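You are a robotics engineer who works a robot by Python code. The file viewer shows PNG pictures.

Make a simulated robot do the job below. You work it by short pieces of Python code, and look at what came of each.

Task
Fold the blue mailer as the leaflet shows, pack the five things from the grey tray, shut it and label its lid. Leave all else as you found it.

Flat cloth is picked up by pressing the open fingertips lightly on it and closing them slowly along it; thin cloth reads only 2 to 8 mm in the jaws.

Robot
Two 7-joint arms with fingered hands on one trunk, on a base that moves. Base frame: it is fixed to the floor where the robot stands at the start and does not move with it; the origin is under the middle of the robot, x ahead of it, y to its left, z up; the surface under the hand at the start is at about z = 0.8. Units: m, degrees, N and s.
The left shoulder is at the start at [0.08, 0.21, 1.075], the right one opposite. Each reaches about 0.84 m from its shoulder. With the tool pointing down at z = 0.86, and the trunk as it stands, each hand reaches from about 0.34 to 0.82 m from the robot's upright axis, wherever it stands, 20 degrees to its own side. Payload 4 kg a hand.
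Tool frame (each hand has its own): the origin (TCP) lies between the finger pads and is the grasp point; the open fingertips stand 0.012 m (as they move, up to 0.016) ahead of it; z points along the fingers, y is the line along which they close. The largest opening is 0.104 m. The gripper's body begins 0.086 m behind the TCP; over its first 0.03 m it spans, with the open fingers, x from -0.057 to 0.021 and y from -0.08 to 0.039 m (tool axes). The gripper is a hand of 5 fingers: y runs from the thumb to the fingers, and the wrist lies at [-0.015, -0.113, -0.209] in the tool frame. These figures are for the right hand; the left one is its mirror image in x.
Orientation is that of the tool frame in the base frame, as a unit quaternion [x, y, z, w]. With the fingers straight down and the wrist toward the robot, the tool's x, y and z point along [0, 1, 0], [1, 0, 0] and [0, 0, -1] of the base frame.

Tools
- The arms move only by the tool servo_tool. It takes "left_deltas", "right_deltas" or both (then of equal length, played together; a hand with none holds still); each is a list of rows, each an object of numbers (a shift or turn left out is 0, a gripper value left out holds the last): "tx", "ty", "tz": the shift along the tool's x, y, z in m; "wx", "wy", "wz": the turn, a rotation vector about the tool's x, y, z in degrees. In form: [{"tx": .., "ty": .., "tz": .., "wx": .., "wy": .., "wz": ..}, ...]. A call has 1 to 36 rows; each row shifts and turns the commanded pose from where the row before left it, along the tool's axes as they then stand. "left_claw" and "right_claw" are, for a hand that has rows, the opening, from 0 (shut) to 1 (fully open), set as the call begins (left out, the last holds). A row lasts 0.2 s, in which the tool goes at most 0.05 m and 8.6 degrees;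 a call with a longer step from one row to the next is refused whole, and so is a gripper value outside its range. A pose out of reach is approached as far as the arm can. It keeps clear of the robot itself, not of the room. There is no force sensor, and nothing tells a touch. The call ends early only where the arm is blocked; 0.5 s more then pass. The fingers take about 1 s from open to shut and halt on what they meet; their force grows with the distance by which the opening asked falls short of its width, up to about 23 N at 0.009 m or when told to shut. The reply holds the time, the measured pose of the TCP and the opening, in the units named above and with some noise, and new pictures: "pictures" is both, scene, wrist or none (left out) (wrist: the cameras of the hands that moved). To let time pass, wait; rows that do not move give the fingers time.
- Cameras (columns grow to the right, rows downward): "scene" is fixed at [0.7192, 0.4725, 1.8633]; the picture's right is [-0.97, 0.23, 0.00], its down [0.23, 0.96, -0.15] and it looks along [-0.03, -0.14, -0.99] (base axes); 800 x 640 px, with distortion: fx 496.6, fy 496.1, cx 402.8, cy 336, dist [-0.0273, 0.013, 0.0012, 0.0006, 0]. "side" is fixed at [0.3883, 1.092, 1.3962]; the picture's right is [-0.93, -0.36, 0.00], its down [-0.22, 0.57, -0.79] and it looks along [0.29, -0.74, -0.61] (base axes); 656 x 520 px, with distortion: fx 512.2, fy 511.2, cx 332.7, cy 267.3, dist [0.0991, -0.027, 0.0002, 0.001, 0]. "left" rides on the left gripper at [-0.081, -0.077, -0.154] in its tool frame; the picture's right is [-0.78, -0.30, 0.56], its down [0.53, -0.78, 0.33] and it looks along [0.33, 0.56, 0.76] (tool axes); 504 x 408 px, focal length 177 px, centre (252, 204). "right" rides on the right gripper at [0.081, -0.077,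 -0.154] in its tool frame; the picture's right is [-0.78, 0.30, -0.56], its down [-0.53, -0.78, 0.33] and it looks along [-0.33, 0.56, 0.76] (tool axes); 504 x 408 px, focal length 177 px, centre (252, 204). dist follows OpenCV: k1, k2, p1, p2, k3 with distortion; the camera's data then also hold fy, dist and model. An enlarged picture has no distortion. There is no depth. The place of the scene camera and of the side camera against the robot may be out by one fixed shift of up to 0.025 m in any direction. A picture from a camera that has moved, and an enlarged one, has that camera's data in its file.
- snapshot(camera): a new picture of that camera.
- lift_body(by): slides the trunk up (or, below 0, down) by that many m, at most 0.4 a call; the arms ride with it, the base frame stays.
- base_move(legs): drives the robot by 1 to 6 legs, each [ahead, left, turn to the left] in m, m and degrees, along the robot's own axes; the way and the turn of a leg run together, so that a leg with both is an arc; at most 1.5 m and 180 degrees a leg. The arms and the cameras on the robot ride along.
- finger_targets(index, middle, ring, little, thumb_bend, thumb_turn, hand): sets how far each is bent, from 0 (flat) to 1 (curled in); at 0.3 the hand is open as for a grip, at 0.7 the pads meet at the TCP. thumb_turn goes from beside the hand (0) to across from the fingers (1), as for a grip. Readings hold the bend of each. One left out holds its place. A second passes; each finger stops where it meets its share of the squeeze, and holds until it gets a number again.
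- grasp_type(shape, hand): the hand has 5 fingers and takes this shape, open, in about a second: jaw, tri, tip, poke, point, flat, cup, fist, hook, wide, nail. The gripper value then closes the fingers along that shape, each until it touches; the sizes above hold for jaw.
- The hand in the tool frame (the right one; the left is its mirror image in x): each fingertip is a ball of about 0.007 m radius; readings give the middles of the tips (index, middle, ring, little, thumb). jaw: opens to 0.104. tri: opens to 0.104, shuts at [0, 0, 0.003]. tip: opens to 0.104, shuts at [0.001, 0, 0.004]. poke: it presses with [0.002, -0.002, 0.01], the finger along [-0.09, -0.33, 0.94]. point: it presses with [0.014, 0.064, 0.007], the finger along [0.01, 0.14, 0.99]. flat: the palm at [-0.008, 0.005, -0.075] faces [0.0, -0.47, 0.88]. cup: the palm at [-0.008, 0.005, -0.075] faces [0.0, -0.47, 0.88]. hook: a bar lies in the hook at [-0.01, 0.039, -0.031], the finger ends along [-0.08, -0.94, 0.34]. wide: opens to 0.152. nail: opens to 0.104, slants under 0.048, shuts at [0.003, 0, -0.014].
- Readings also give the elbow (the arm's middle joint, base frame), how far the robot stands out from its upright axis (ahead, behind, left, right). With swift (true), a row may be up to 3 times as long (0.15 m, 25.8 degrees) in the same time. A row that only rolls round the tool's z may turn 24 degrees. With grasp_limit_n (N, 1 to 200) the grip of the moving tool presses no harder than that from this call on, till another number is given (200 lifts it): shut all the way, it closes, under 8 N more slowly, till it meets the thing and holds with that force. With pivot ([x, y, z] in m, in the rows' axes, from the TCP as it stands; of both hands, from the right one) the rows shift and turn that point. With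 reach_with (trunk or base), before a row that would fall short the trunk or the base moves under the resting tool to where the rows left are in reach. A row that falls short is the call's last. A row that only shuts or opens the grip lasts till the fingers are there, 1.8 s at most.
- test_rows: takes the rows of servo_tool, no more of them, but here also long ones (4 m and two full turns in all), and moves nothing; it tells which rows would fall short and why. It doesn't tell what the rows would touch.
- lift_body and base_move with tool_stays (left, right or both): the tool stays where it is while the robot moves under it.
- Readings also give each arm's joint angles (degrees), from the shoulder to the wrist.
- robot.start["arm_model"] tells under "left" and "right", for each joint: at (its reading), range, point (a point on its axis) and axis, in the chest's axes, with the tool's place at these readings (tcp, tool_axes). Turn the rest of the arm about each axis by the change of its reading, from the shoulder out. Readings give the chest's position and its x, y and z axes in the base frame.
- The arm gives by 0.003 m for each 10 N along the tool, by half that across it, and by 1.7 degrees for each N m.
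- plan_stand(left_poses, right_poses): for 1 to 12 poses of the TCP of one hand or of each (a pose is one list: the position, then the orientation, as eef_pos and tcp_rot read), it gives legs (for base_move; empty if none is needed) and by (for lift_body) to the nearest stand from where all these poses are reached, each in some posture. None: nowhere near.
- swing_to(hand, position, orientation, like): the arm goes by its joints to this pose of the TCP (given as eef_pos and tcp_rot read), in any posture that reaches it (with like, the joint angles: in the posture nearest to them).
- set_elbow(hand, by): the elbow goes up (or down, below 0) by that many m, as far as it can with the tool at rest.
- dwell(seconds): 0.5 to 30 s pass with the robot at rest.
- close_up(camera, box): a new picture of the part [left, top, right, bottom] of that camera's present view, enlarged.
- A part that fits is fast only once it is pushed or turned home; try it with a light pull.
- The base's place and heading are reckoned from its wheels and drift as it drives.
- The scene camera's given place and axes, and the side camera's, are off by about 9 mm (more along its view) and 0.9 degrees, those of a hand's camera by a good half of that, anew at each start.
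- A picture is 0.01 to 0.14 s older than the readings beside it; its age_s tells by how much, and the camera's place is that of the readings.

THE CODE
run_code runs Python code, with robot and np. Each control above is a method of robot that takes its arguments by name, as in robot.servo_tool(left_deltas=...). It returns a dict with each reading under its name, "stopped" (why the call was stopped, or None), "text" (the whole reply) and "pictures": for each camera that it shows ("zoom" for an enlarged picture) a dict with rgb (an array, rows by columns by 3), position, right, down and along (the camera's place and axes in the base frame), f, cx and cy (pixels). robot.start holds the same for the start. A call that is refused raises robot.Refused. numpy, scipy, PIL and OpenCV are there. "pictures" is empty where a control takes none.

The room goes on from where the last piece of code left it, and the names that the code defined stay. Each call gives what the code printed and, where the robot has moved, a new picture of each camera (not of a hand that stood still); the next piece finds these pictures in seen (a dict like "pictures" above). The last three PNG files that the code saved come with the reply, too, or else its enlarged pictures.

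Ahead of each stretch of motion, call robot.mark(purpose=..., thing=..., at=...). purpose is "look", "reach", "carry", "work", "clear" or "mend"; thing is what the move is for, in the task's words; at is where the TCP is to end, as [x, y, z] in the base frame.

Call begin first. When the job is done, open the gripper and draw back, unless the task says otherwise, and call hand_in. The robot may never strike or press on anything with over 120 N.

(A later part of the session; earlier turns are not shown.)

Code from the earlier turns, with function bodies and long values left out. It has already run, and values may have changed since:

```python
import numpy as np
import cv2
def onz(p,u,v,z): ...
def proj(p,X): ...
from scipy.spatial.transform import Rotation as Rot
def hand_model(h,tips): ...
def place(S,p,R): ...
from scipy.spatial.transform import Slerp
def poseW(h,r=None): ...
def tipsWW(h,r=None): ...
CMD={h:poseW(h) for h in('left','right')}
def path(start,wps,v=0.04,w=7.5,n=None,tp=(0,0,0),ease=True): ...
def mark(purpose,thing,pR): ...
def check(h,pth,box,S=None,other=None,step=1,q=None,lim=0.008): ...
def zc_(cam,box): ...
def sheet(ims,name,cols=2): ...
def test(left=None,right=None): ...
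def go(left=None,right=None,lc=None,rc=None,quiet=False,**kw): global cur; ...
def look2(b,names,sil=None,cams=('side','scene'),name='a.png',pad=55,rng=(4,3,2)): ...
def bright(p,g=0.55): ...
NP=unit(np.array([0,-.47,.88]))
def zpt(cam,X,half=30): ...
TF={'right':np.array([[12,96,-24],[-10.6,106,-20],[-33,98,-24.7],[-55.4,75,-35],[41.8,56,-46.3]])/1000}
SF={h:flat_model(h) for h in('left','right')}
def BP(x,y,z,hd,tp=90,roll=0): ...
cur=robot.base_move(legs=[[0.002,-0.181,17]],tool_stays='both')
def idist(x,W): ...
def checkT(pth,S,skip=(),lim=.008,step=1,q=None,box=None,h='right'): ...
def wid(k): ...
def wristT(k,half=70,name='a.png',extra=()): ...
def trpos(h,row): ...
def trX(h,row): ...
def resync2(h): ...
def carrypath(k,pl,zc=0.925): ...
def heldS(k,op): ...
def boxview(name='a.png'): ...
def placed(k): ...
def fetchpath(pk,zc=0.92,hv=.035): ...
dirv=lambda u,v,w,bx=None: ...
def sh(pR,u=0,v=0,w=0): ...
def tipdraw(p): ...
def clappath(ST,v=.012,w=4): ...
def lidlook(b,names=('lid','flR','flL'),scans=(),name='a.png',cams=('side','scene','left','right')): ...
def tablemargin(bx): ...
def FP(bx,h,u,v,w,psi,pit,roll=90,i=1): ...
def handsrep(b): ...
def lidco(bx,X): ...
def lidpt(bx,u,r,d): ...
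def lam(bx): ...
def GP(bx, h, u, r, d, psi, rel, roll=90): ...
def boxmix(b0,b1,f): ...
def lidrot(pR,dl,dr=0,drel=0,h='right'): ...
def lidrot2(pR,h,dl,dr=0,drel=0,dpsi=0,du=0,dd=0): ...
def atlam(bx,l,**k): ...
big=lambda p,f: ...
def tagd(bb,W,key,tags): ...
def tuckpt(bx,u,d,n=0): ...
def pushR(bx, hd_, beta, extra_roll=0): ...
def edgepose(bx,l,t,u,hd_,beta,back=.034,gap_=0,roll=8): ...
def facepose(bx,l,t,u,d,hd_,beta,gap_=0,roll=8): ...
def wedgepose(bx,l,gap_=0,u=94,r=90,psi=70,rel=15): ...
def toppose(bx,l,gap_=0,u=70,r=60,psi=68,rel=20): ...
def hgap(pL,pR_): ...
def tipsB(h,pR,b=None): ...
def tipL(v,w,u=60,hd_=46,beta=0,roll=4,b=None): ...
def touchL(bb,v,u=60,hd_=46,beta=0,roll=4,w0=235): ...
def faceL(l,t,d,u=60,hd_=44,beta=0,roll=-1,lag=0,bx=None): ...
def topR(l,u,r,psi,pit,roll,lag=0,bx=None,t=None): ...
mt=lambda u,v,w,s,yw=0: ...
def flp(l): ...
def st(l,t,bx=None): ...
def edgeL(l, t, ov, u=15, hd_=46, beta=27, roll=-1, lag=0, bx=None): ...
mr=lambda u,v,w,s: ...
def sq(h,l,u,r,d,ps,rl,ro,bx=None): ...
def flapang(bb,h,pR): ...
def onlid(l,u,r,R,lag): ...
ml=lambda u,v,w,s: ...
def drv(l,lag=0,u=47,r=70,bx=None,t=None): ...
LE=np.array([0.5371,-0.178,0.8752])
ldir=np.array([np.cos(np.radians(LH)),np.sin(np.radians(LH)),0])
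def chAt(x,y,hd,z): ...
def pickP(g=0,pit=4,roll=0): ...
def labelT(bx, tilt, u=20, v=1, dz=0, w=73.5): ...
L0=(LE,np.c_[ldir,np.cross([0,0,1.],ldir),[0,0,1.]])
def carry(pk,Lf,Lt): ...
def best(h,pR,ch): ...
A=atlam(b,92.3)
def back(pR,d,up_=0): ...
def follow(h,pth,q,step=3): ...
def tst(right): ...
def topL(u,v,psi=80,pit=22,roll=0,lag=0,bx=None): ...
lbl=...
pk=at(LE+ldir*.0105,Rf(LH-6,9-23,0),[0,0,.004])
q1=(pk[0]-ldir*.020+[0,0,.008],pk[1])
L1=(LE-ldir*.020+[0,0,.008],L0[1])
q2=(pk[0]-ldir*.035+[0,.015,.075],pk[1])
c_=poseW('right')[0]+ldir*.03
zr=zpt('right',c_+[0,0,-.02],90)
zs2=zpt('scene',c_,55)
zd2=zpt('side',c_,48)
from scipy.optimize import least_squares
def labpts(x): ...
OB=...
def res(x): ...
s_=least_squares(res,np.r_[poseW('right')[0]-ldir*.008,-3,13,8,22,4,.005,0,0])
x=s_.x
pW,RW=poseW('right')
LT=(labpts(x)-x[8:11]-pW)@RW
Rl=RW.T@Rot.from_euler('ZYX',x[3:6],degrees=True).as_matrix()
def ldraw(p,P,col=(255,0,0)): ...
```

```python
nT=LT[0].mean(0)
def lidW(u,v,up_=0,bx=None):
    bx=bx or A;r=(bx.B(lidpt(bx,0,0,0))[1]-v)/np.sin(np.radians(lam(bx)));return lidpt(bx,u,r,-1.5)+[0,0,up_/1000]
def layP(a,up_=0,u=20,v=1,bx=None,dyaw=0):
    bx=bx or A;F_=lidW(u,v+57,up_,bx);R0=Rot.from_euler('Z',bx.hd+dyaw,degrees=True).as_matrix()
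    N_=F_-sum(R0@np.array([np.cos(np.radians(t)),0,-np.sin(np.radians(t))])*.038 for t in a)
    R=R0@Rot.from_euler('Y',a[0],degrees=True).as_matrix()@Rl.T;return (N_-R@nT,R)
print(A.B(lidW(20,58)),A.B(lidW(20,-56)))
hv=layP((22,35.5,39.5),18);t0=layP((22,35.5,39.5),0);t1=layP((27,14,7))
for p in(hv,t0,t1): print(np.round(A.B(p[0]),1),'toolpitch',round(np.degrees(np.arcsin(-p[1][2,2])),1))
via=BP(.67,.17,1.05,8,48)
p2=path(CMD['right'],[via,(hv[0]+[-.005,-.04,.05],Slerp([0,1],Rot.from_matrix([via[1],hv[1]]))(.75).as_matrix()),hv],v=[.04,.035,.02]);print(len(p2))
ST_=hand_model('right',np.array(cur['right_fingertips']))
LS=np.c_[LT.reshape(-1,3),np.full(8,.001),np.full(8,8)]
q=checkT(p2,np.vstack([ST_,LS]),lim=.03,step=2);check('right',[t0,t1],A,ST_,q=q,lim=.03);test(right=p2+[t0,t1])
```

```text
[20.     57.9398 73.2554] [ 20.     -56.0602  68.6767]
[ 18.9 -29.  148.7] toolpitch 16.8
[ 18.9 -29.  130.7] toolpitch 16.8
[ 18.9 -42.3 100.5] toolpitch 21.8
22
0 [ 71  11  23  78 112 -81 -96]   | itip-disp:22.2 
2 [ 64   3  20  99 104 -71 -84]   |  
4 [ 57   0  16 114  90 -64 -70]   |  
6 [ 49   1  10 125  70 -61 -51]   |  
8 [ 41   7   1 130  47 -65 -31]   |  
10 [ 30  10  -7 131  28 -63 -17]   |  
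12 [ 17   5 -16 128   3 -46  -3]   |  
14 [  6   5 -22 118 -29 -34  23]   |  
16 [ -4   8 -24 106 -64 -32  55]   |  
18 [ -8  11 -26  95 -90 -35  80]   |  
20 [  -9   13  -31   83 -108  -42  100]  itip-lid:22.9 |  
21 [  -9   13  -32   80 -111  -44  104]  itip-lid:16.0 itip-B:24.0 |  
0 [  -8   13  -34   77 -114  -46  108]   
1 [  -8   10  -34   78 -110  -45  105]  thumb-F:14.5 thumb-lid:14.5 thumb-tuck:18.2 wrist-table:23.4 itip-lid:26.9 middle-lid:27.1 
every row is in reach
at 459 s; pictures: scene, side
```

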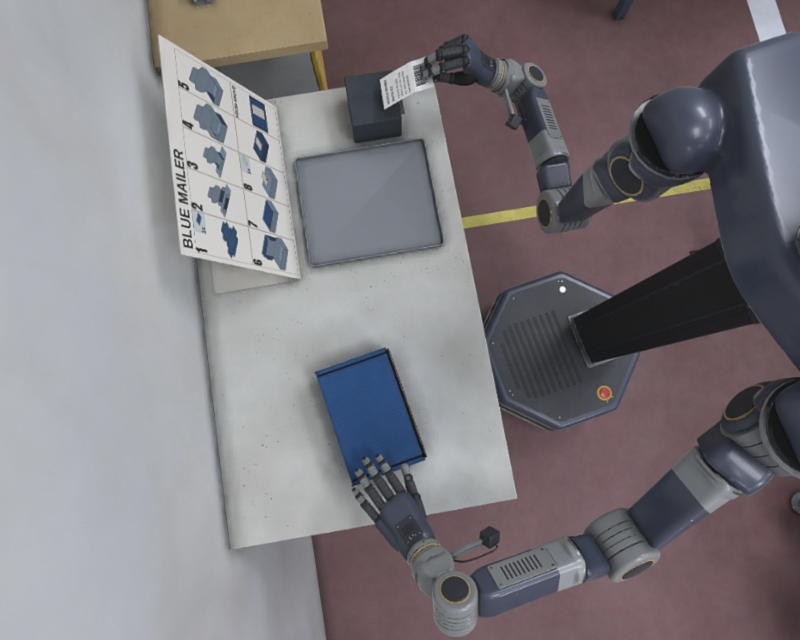

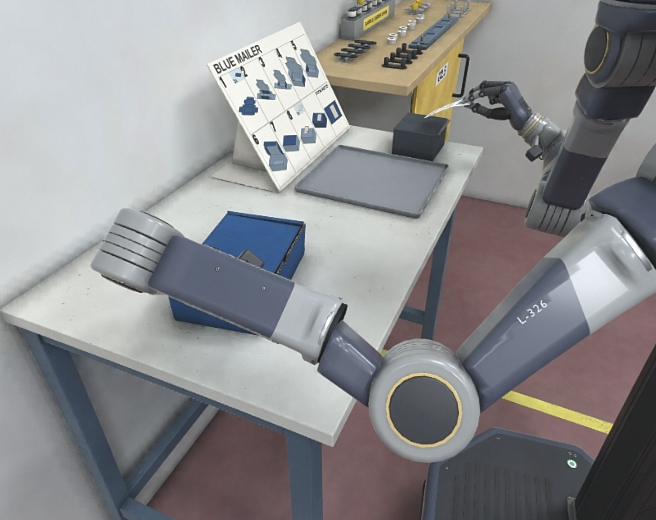

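```python
hv=layP((22,35.5,39.5),22);via=BP(.67,.18,1.06,8,54)
p2=path(CMD['right'],[via,(hv[0]+[-.005,-.04,.05],Slerp([0,1],Rot.from_matrix([via[1],hv[1]]))(.72).as_matrix()),hv],v=[.038,.033,.018]);print(len(p2))
if test(right=p2+[t0,t1]):
    mark('carry','label',t1);go(right=p2);go(right=[CMD['right']]*2,quiet=True)
    def Lpred():
        p,R=poseW('right');return p+LT@R.T
    P=Lpred();c_=P.mean((0,1));print(np.round([A.B(X) for X in P.reshape(-1,3)],1))
    zs2=zpt('scene',c_,60);zr=zpt('right',c_,90);zl_=zpt('left',c_,70);zd2=zpt('side',c_,60)
    sheet([ldraw(zs2,P),ldraw(zd2,P),ldraw(bright(zr,.6),P),ldraw(bright(zl_,.8),P)],'a.png')
```

```text
23
every row is in reach
right tcp [0.7474 0.4624 0.9505] off mm [-2.8 -0.4 -2. ] deg 0.2 open 0.0 q [  -5   13  -37   82 -110  -45  103] elbow [0.32 0.21 0.88]
[[-17.8 -38.5 153.5]
 [ 58.2 -38.8 153.4]
 [-17.7  -3.3 139.2]
 [ 58.3  -3.6 139.1]
 [-17.6  27.2 116.6]
 [ 58.4  27.  116.5]
 [-17.6  55.9  91.7]
 [ 58.4  55.7  91.6]]
at 465 s; pictures: scene, right, side, a.png
```

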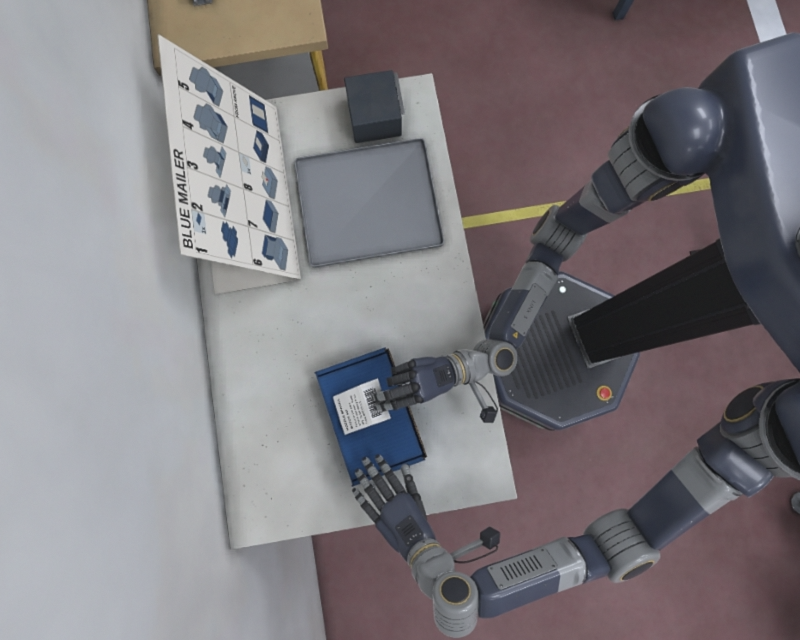

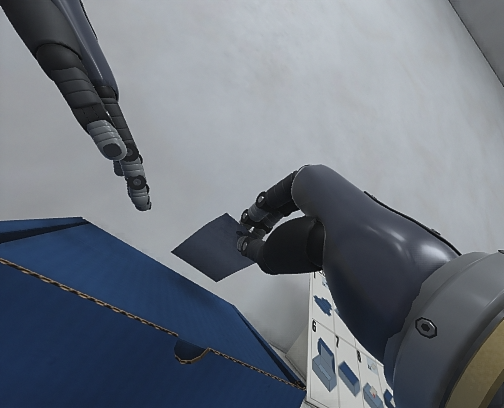

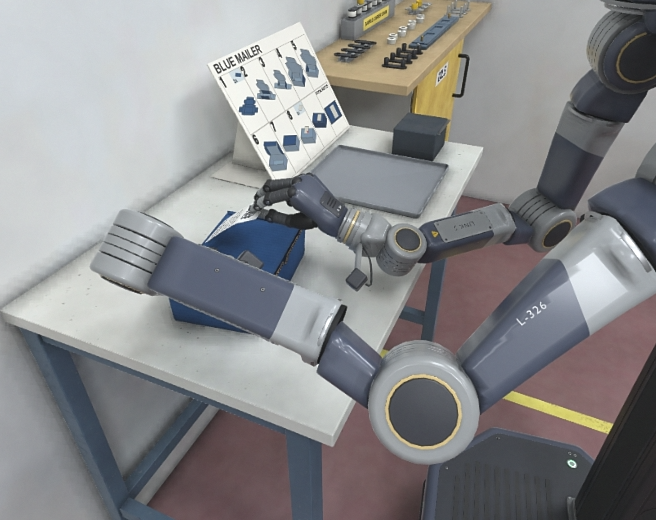

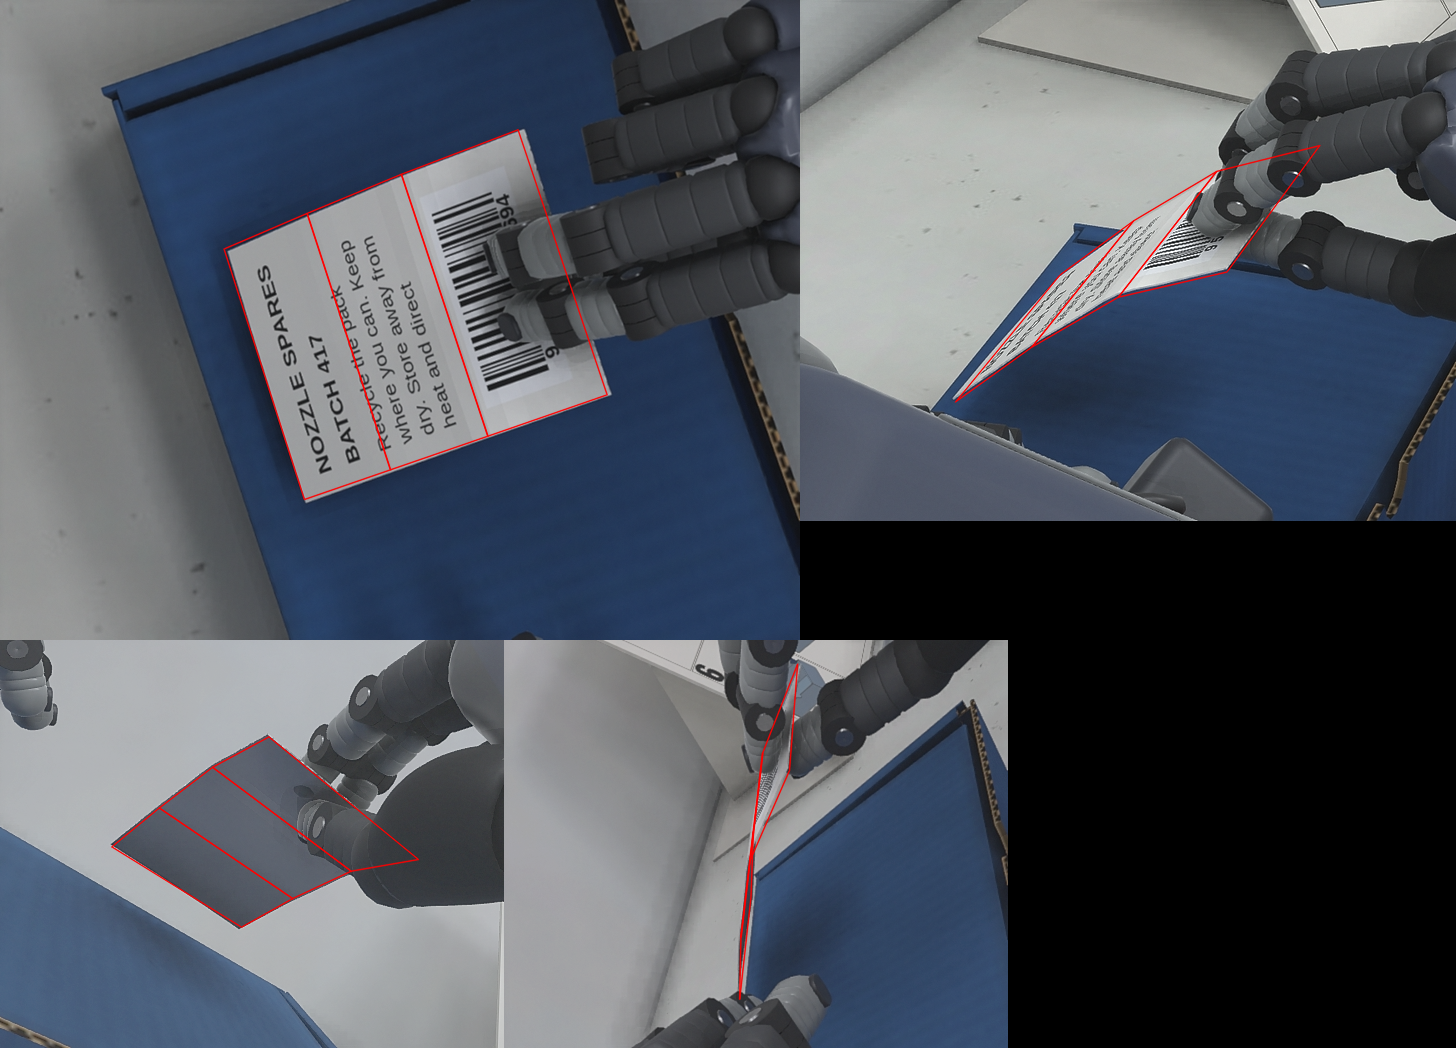

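```python
cmp_=np.array([.002,.0002,.0015])
W3=[layP(a) for a in [(22,35.5,39.5),(24,26,25),(27,12,6)]];W3=[(p+cmp_,R) for p,R in W3]
p3=path(CMD['right'],W3,v=.009);print(len(p3))
mark('carry','label',W3[-1]);go(right=p3+[p3[-1]])
def Lfit(a,bx=None):
    p,R=poseW('right');N_=p+R@nT;e=Rot.from_matrix(R@Rl).as_euler('ZYX',degrees=True);return labpts(np.r_[N_,e,a[1]-e[1],a[2]-a[1]])
P=Lfit((27,12,6));c_=P.mean((0,1));print(np.round([A.B(X) for X in P.reshape(-1,3)],1))
zs2=zpt('scene',c_,60);zr=zpt('right',c_,90);zl_=zpt('left',c_,80);zd2=zpt('side',c_,60)
sheet([ldraw(zs2,P),ldraw(zd2,P),ldraw(bright(zr,.6),P),ldraw(bright(zl_,.8),P)],'a.png')
```

```text
8
right tcp [0.7374 0.4621 0.8994] off mm [-1.2  0.6 -0.5] deg 0.3 open 0.0 q [  -5   10  -38   78 -110  -46  105] elbow [0.31 0.21 0.88]
[[-18.6 -50.1 103.4]
 [ 57.4 -49.9 103.3]
 [-18.8 -16.2  86.3]
 [ 57.2 -16.   86.1]
 [-18.9  21.   78.4]
 [ 57.1  21.1  78.2]
 [-19.   58.8  74.4]
 [ 57.   58.9  74.2]]
at 467 s; pictures: scene, right, side, a.png
```

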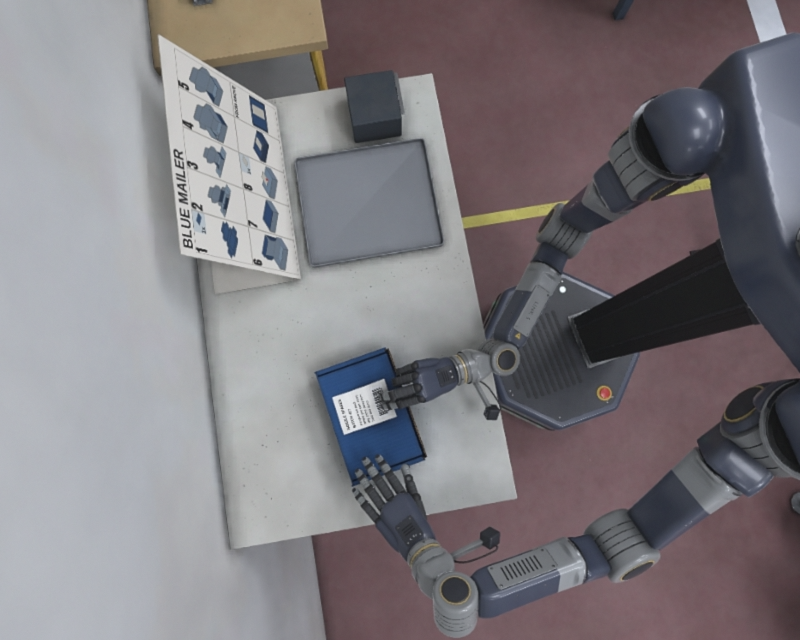

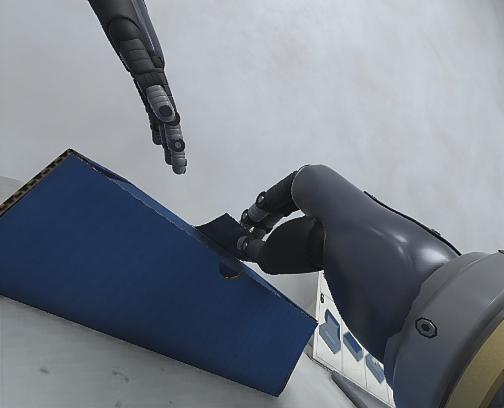

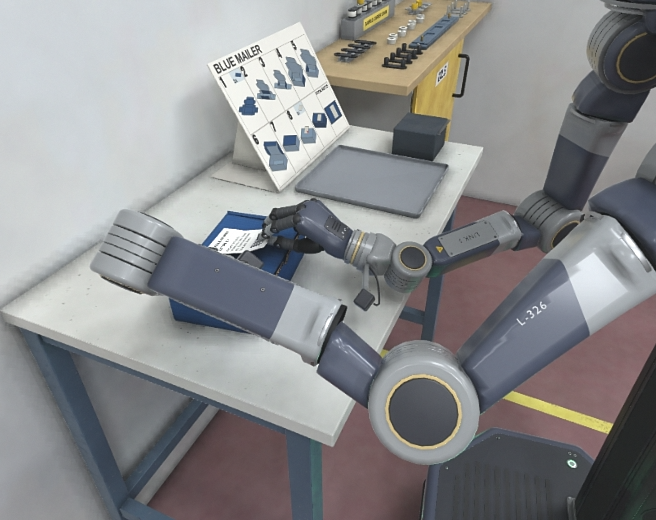

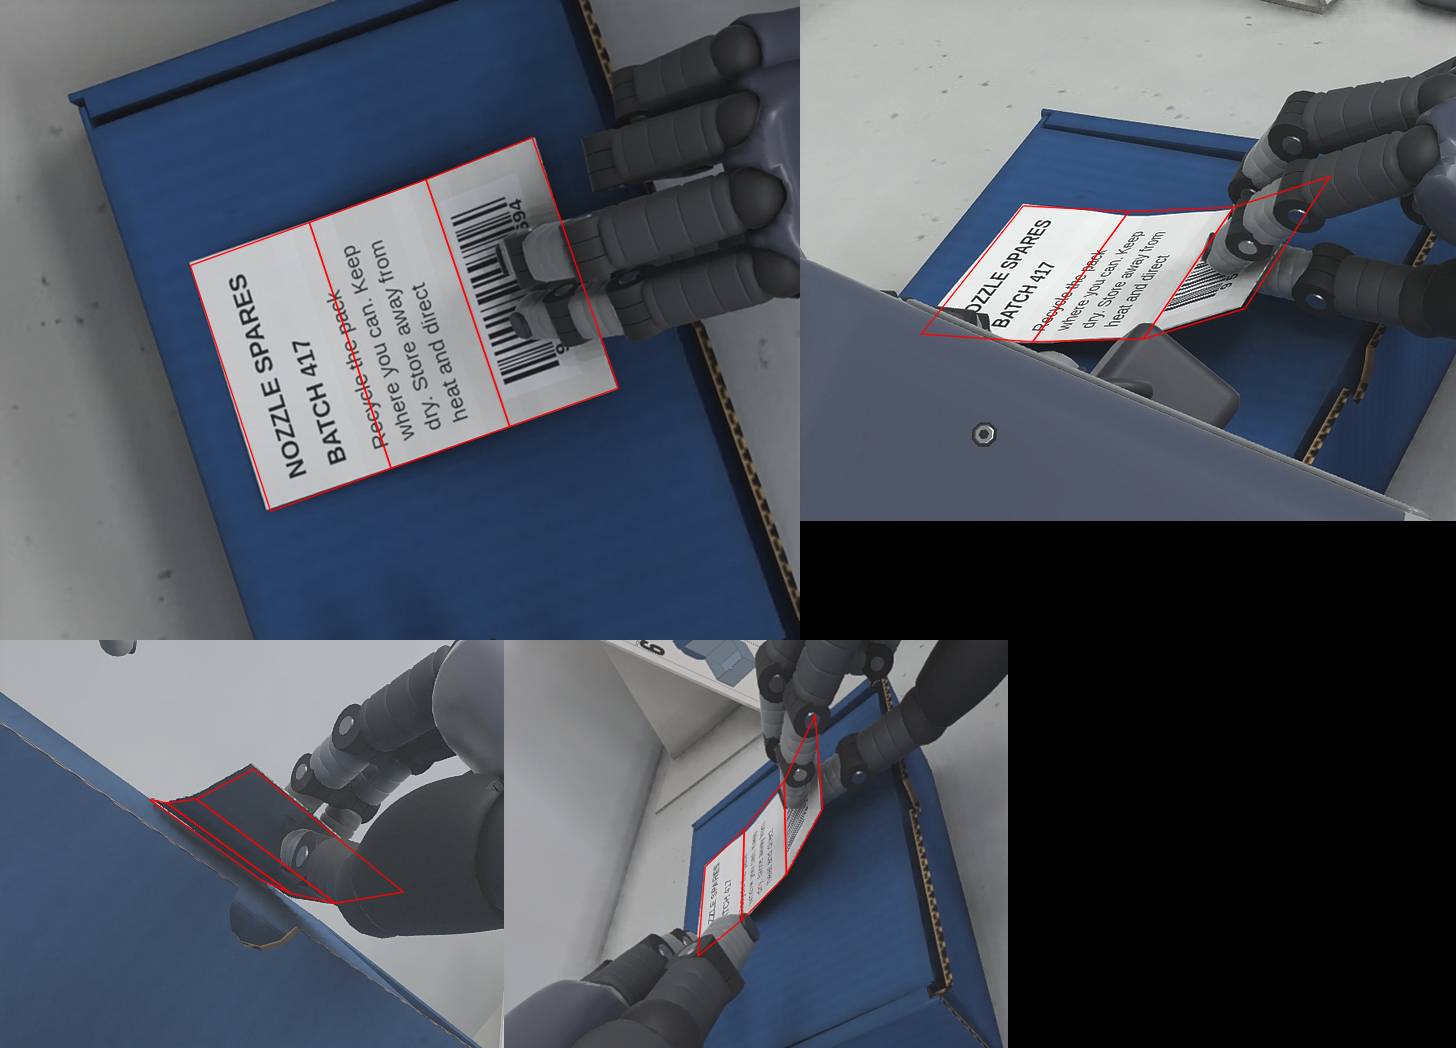

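```python
pin=topL(22,44,76,28,-2,lag=11);pin0=topL(22,44,76,28,-2,lag=-8)
print(tipsB('left',pin0),tipsB('left',pin))
a,c=place(SF['left'],*pin),place(ST_,*CMD['right']);print('gap',(np.linalg.norm(a[:,None,:3]-c[None,:,:3],axis=2)-a[:,None,3]-c[None,:,3]).min())
pl=path(CMD['left'],[sh(pin0,u=-14,w=14),pin0,pin],v=[.025,.012,.006],tp=TF['left'][1]);check('left',pl,A,SF['left'],lim=.006,step=2)
if test(left=pl):
    mark('work','label',pin);go(left=pl+[pl[-1]]*3)
    print([np.round(A.B(X)).astype(int).tolist() for X in tipsWW('left')],np.round((np.array(cur['left_fingertips'])-TF['left'])@NP*1000,1))
    P=Lfit((27,15,2));zs2=zpt('scene',c_,60);zr=zpt('right',c_,90);zl_=zpt('left',c_,110);zd2=zpt('side',c_,60)
    sheet([ldraw(zs2,P),ldraw(zd2,P),bright(zr,.6),bright(zl_,.8)],'a.png')
```

```text
[[17, 20, 91], [22, 44, 88], [9, 64, 93], [-18, 80, 104], [-15, -19, 113]] [[17, 20, 72], [22, 44, 69], [9, 64, 74], [-18, 80, 85], [-15, -19, 94]]
gap 0.014804591933099876
0 [ 28  60 -43  54  75 -82 -67]   
2 [ 20  63 -46  48  74 -79 -64]   
4 [ 16  65 -47  44  74 -78 -64]   
6 [ 15  64 -48  42  74 -76 -65]  middle-lid:2.0 
8 [ 15  63 -48  42  74 -75 -66]  middle-lid:-7.2 itip-lid:-4.6 ring-lid:-4.3 ring-B:4.4 
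9 [ 15  63 -48  41  75 -75 -66]  middle-lid:-7.4 itip-lid:-6.7 ring-lid:-6.4 ring-B:3.8 index-lid:4.8 little-lid:4.8 little-B:5.8 
every row is in reach
left tcp [0.7799 0.563  0.8526] off mm [ 1.1 -1.3  4.2] deg 1.7 open 0.0 q [ 15  62 -45  43  72 -75 -66] elbow [0.46 0.74 1.02]
[[18, 20, 80], [25, 44, 78], [8, 64, 81], [-18, 81, 94], [-14, -17, 100]] [-0.8 -2.6  0.9 -1.6 -1.1]
at 470 s; pictures: scene, left, side, a.png
```

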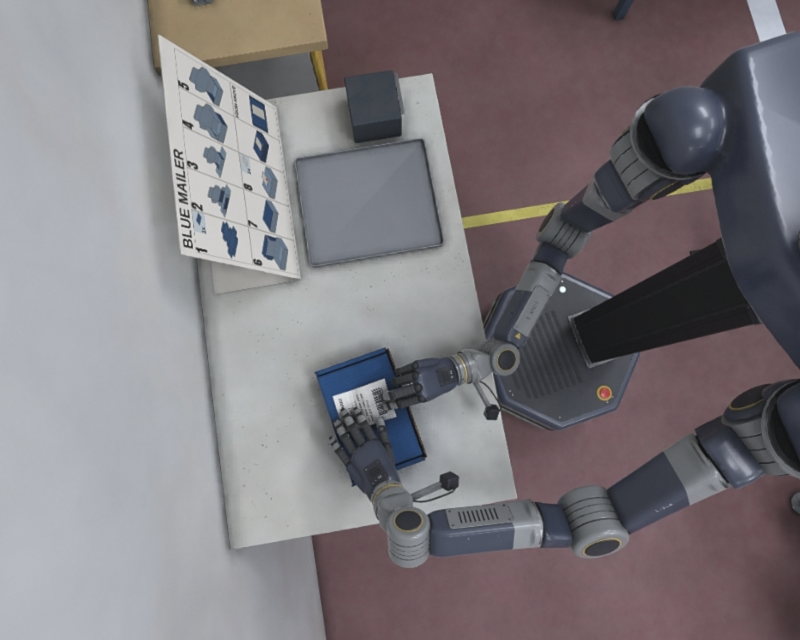

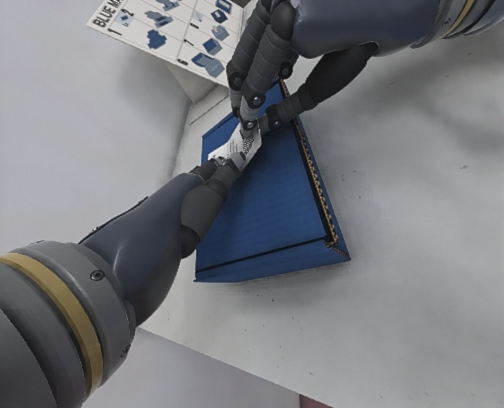

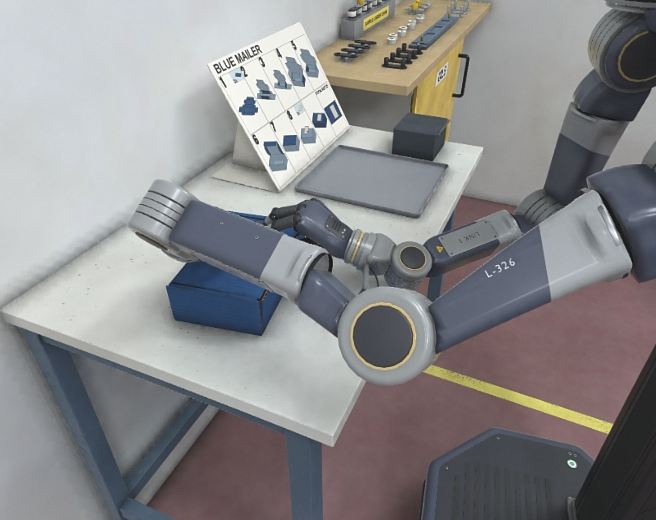

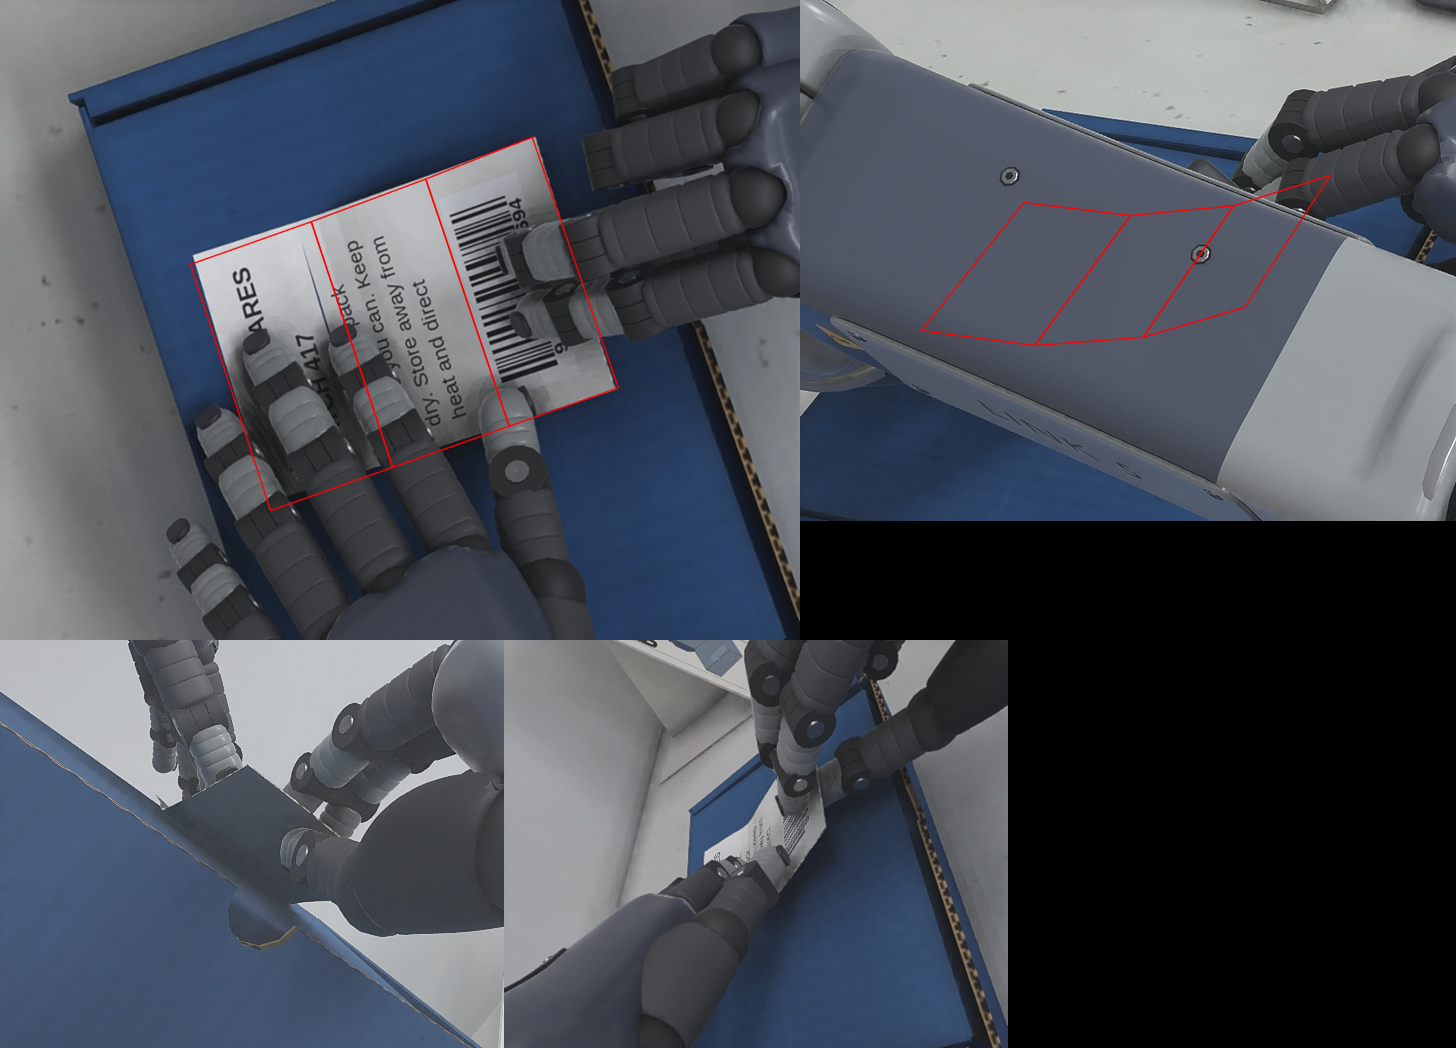

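```python
r0=CMD['right'];out=sh(r0,u=8,v=-42,w=8)
mark('clear','label',out)
go(right=[sh(r0,w=1),sh(r0,w=2),sh(r0,w=2.5)]+path(sh(r0,w=2.5),[sh(r0,v=-20,w=3),out],v=[.007,.012]),rc=.12)
print(cur['right_fingertips'])
def Lflat(u=20,v=1,dyaw=0):
    c,s=np.cos(np.radians(dyaw)),np.sin(np.radians(dyaw))
    return np.array([[lidW(u+c*a-s*b_,v+s*a+c*b_) for a in(-38,38)] for b_ in(-57,-19,19,57)])
P=Lflat();zs2=zpt('scene',c_,60);zr=zpt('right',c_,90);zl_=zpt('left',c_,110);zd2=zpt('side',c_,60)
sheet([ldraw(zs2,P),bright(zr,.6),bright(zl_,.8)],'a.png')
```

```text
right tcp [0.6961 0.4503 0.9082] off mm [-1.6  1.3  0.3] deg 0.3 open 0.0131 q [  -3    2  -37   86 -114  -45  104] elbow [0.26 0.2  0.87]
[[0.009, 0.0132, 0.0038], [-0.0092, 0.0132, 0.0047], [-0.0248, -0.0066, -0.0552], [-0.0361, -0.0091, -0.06], [-0.0008, -0.0148, 0.0031]]
at 474 s; pictures: scene, right, side, a.png
```

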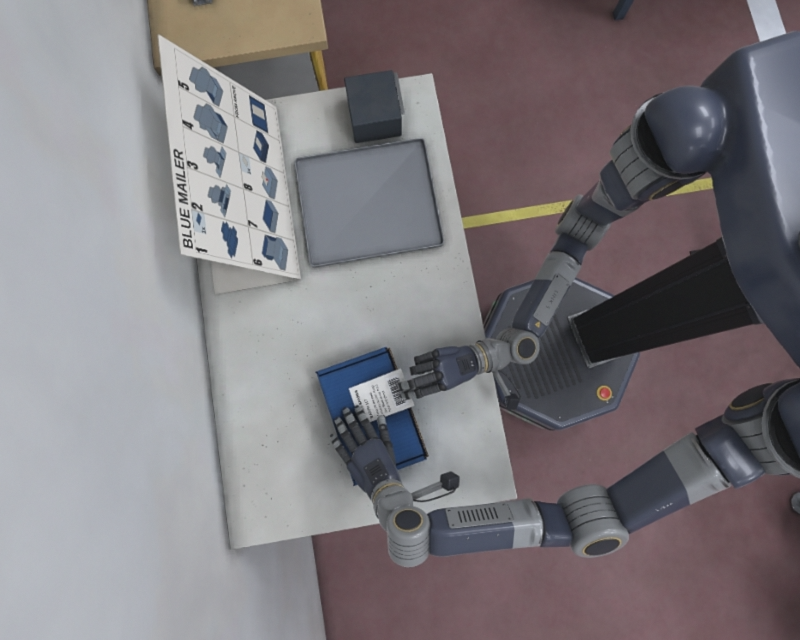

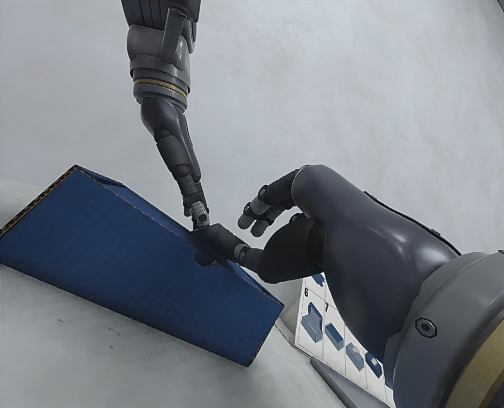

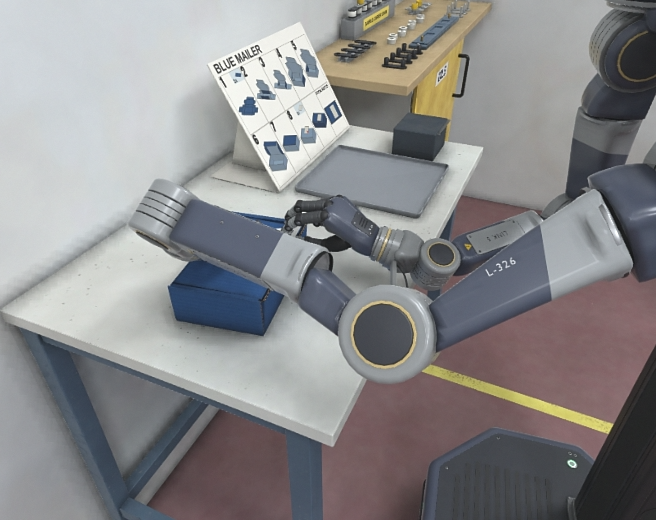

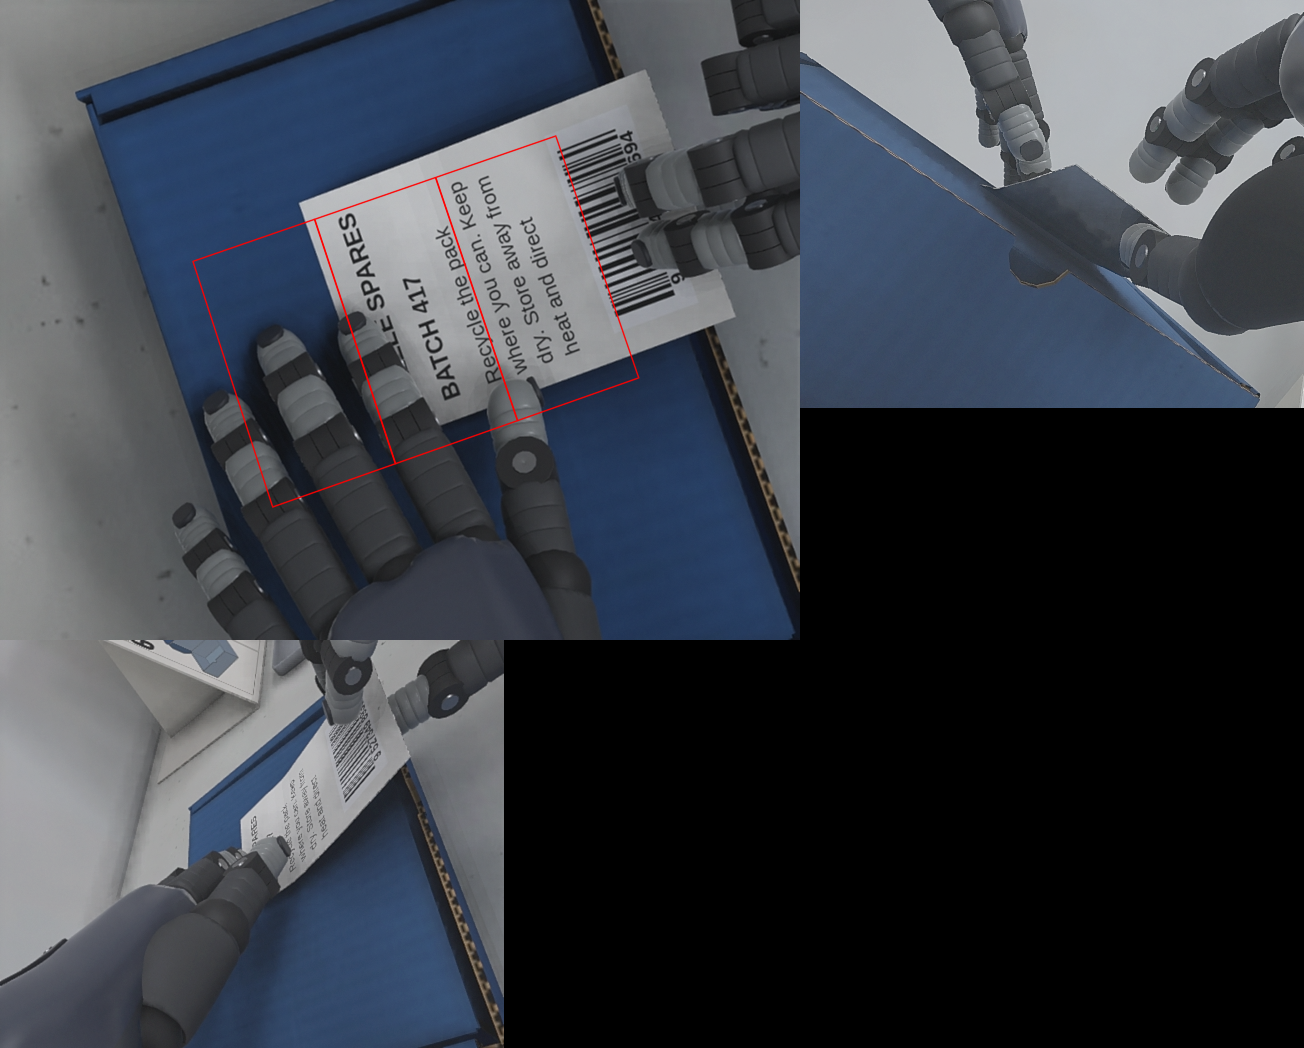

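```python
b=look2(A,['x','y','hd'],sil=['x','y','hd'],cams=('scene','side'),name='c.png');print(b.x-A.x,b.y-A.y,b.hd-A.hd)
T_=tipsWW('right');zr2=zpt('right',T_[4],32);zl2=zpt('left',T_[4],30);zl3=zpt('left',A.W(20,20,75),35)
sheet([cv2.resize(bright(z,.55)['rgb'],None,fx=1.4,fy=1.4,interpolation=cv2.INTER_CUBIC) for z in (zr2,zl2,zl3)],'b.png')
for nm,u,v,z in [('far R',299,203,.8735),('near R',645,70,.902),('near L',736,316,.902)]: print(nm,np.round(b.B(onz(zs2,u,v,z)),1))
print([np.round(b.B(X),1).tolist() for X in T_]);print([np.round(b.B(X),1).tolist() for X in tipsWW('left')]);print(cur['text'][:600])
```

```text
x 0.7753 y 0.4834 hd 5.72 F=86.9 B=89.0 lid=93.3 tuck=85.0 eFR=90.0 eBR=90.0 flR=88.0 oR=90.0 sR=90.0 iR=90.0 eFL=90.0 eBL=90.0 flL=88.0 oL=90.0 sL=90.0 iL=90.0 | n [399, 208] unsure: []
-0.0016824729523016169 -0.0012876243011628041 -0.43791353585769865
far R [62.5 24.8 73.7]
near R [ 64.6 -85.1 102.2]
near L [-11.  -87.1 102.2]
[[15.2, -73.3, 118.2], [33.3, -73.1, 119.9], [46.0, -136.7, 125.3], [57.0, -142.5, 126.0], [27.3, -84.7, 93.7]]
[[18.5, 18.0, 80.1], [22.9, 41.6, 76.2], [8.8, 61.8, 81.9], [-17.7, 79.4, 94.4], [-14.4, -18.6, 100.7]]
t: 473.8
left_eef_pos: [0.7851, 0.5674, 0.853]
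left_tcp_rot: [0.987, 0.162, 0.02, 0.013]
left_opening: 0.0
left_shape: flat
left_bend: [0.0, 0.01, 0.0, 0.01, 0.32, 0.0]
left_fingertips: [[-0.0121, 0.0962, -0.0243], [0.0098, 0.1056, -0.0193], [0.0328, 0.0964, -0.0245], [0.0562, 0.0748, -0.0369], [-0.0399, 0.0568, -0.0471]]
left_joint angles: [14.4, 61.8, -44.8, 42.7, 72.8, -75.7, -67.1]
left_elbow: [0.4597, 0.7356, 1.0225]
right_eef_pos: [0.7044, 0.456, 0.9082]
right_tcp_rot: [0.542, 0.624, 0.378, 0.417]
right_opening: 0.0131
right_shape: tri
right_bend: [0.66, 0.65, 0.95, 0.96, 0.65, 1.0]
righ
at 474 s; pictures: c.png, b.png
```

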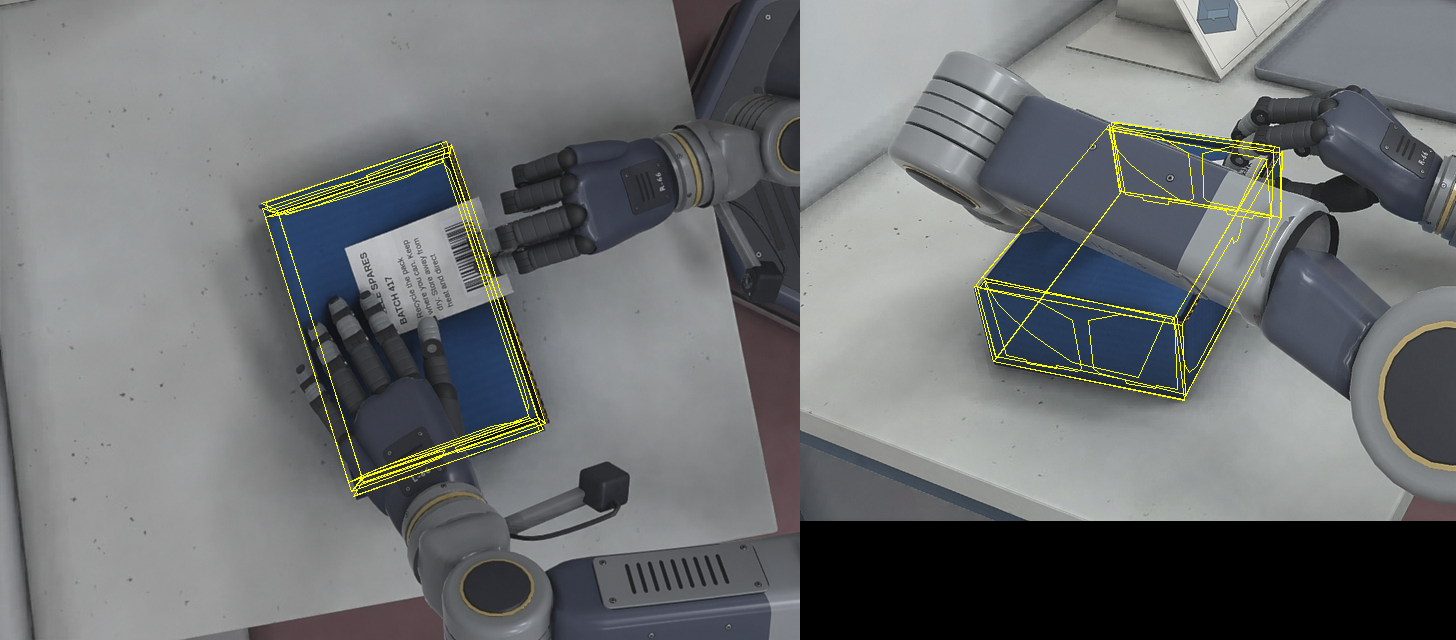

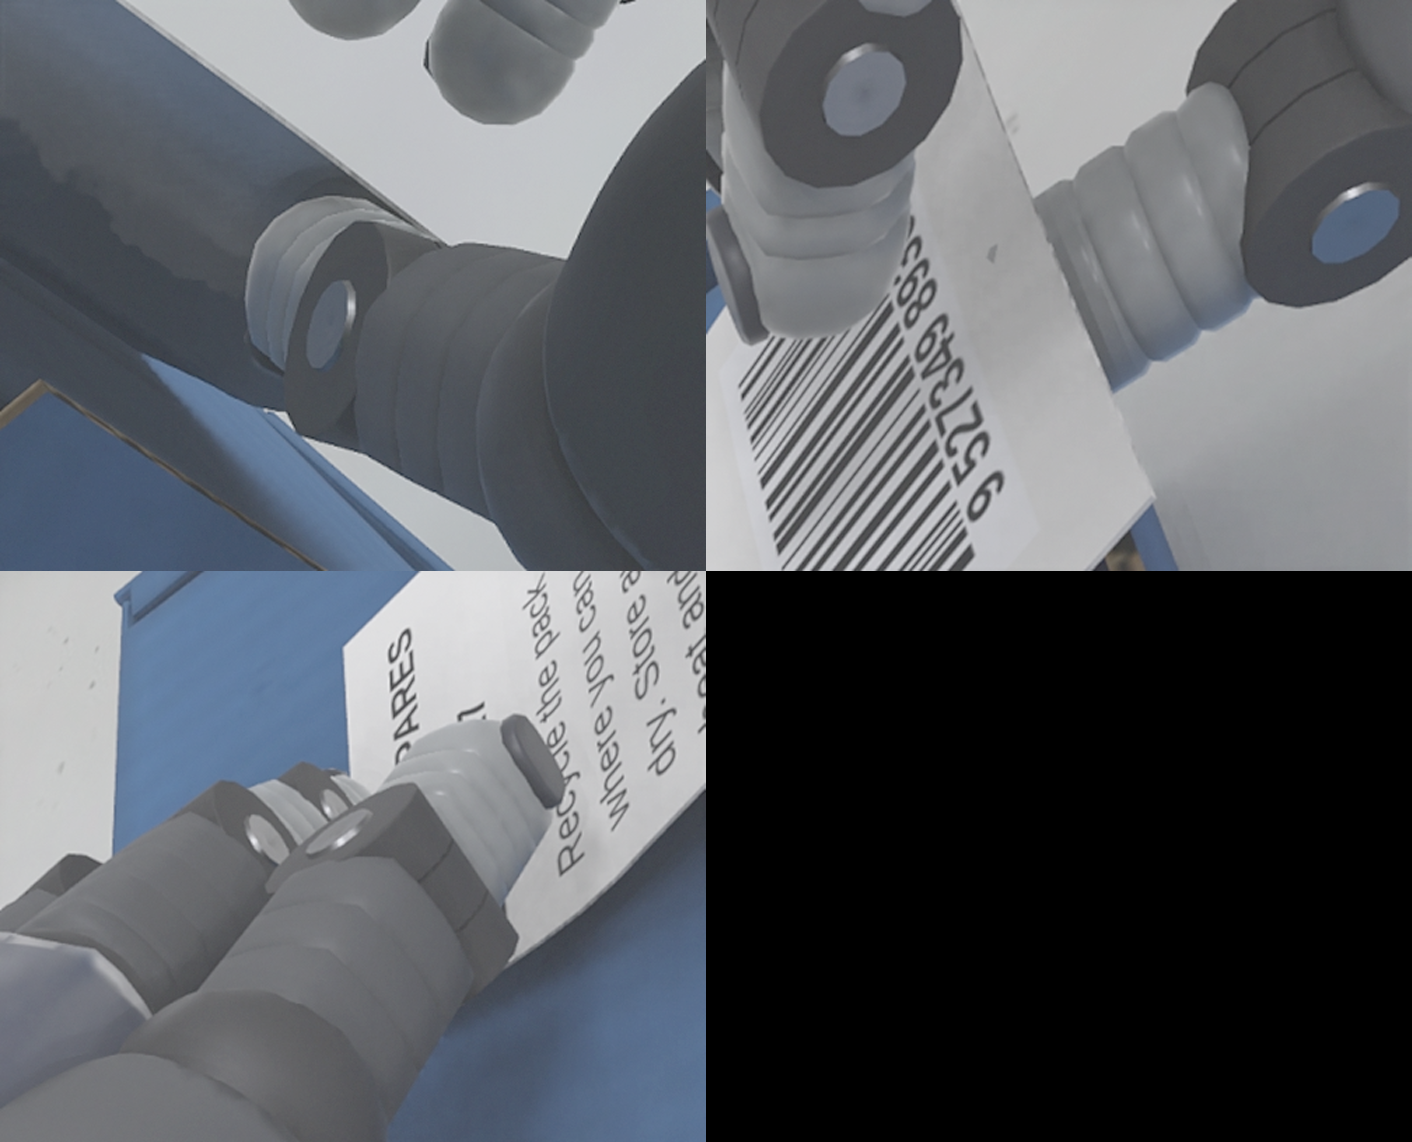

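```python
A=b
r1=sh(CMD['right'],v=4,w=-1.5)
mark('mend','label',r1);go(right=[r1],quiet=True);go(right=[r1],rc=0,grasp_limit_n=9)
print(cur['right_fingertips'],cur['t'])
upL=sh(CMD['left'],u=-6,w=30);go(left=path(CMD['left'],[upL],v=.012))
print(cur['right_fingertips'],cur['t'])
P=Lfit((27,12,6));c_=P.mean((0,1));print(np.round([A.B(X) for X in P.reshape(-1,3)],1))
zs2=zpt('scene',c_,60);zr=zpt('right',c_,90);zl_=zpt('left',c_,110)
sheet([ldraw(zs2,P),ldraw(bright(zr,.6),P),ldraw(bright(zl_,.8),P)],'a.png')
```

```text
right tcp [0.6989 0.4508 0.9055] off mm [-2.7  1.4 -0.9] deg 0.4 open 0.0039 q [  -3    2  -37   85 -114  -45  104] elbow [0.27 0.21 0.88]
[[0.0086, 0.0038, 0.0027], [-0.009, 0.0021, 0.0021], [-0.0247, -0.0076, -0.0617], [-0.0359, -0.0079, -0.0679], [0.0007, -0.0088, 0.0008]] 476.3
left tcp [0.7778 0.5719 0.8777] off mm [-0.4  1.6 -0.7] deg 0.3 open 0.0 q [ 15  64 -45  45  72 -79 -63] elbow [0.46 0.74 1.03]
[[0.0087, 0.0034, 0.0032], [-0.0084, 0.0036, 0.0026], [-0.0248, -0.0034, -0.0662], [-0.0371, -0.0047, -0.0704], [0.0008, -0.0088, 0.0017]] 478.1
[[-12.2 -87.2 109.7]
 [ 63.8 -86.7 109.4]
 [-12.5 -53.3  92.6]
 [ 63.5 -52.7  92.3]
 [-12.8 -16.1  84.7]
 [ 63.2 -15.6  84.4]
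 [-13.1  21.6  80.7]
 [ 62.9  22.2  80.4]]
at 478 s; pictures: scene, right, left, side, a.png
```

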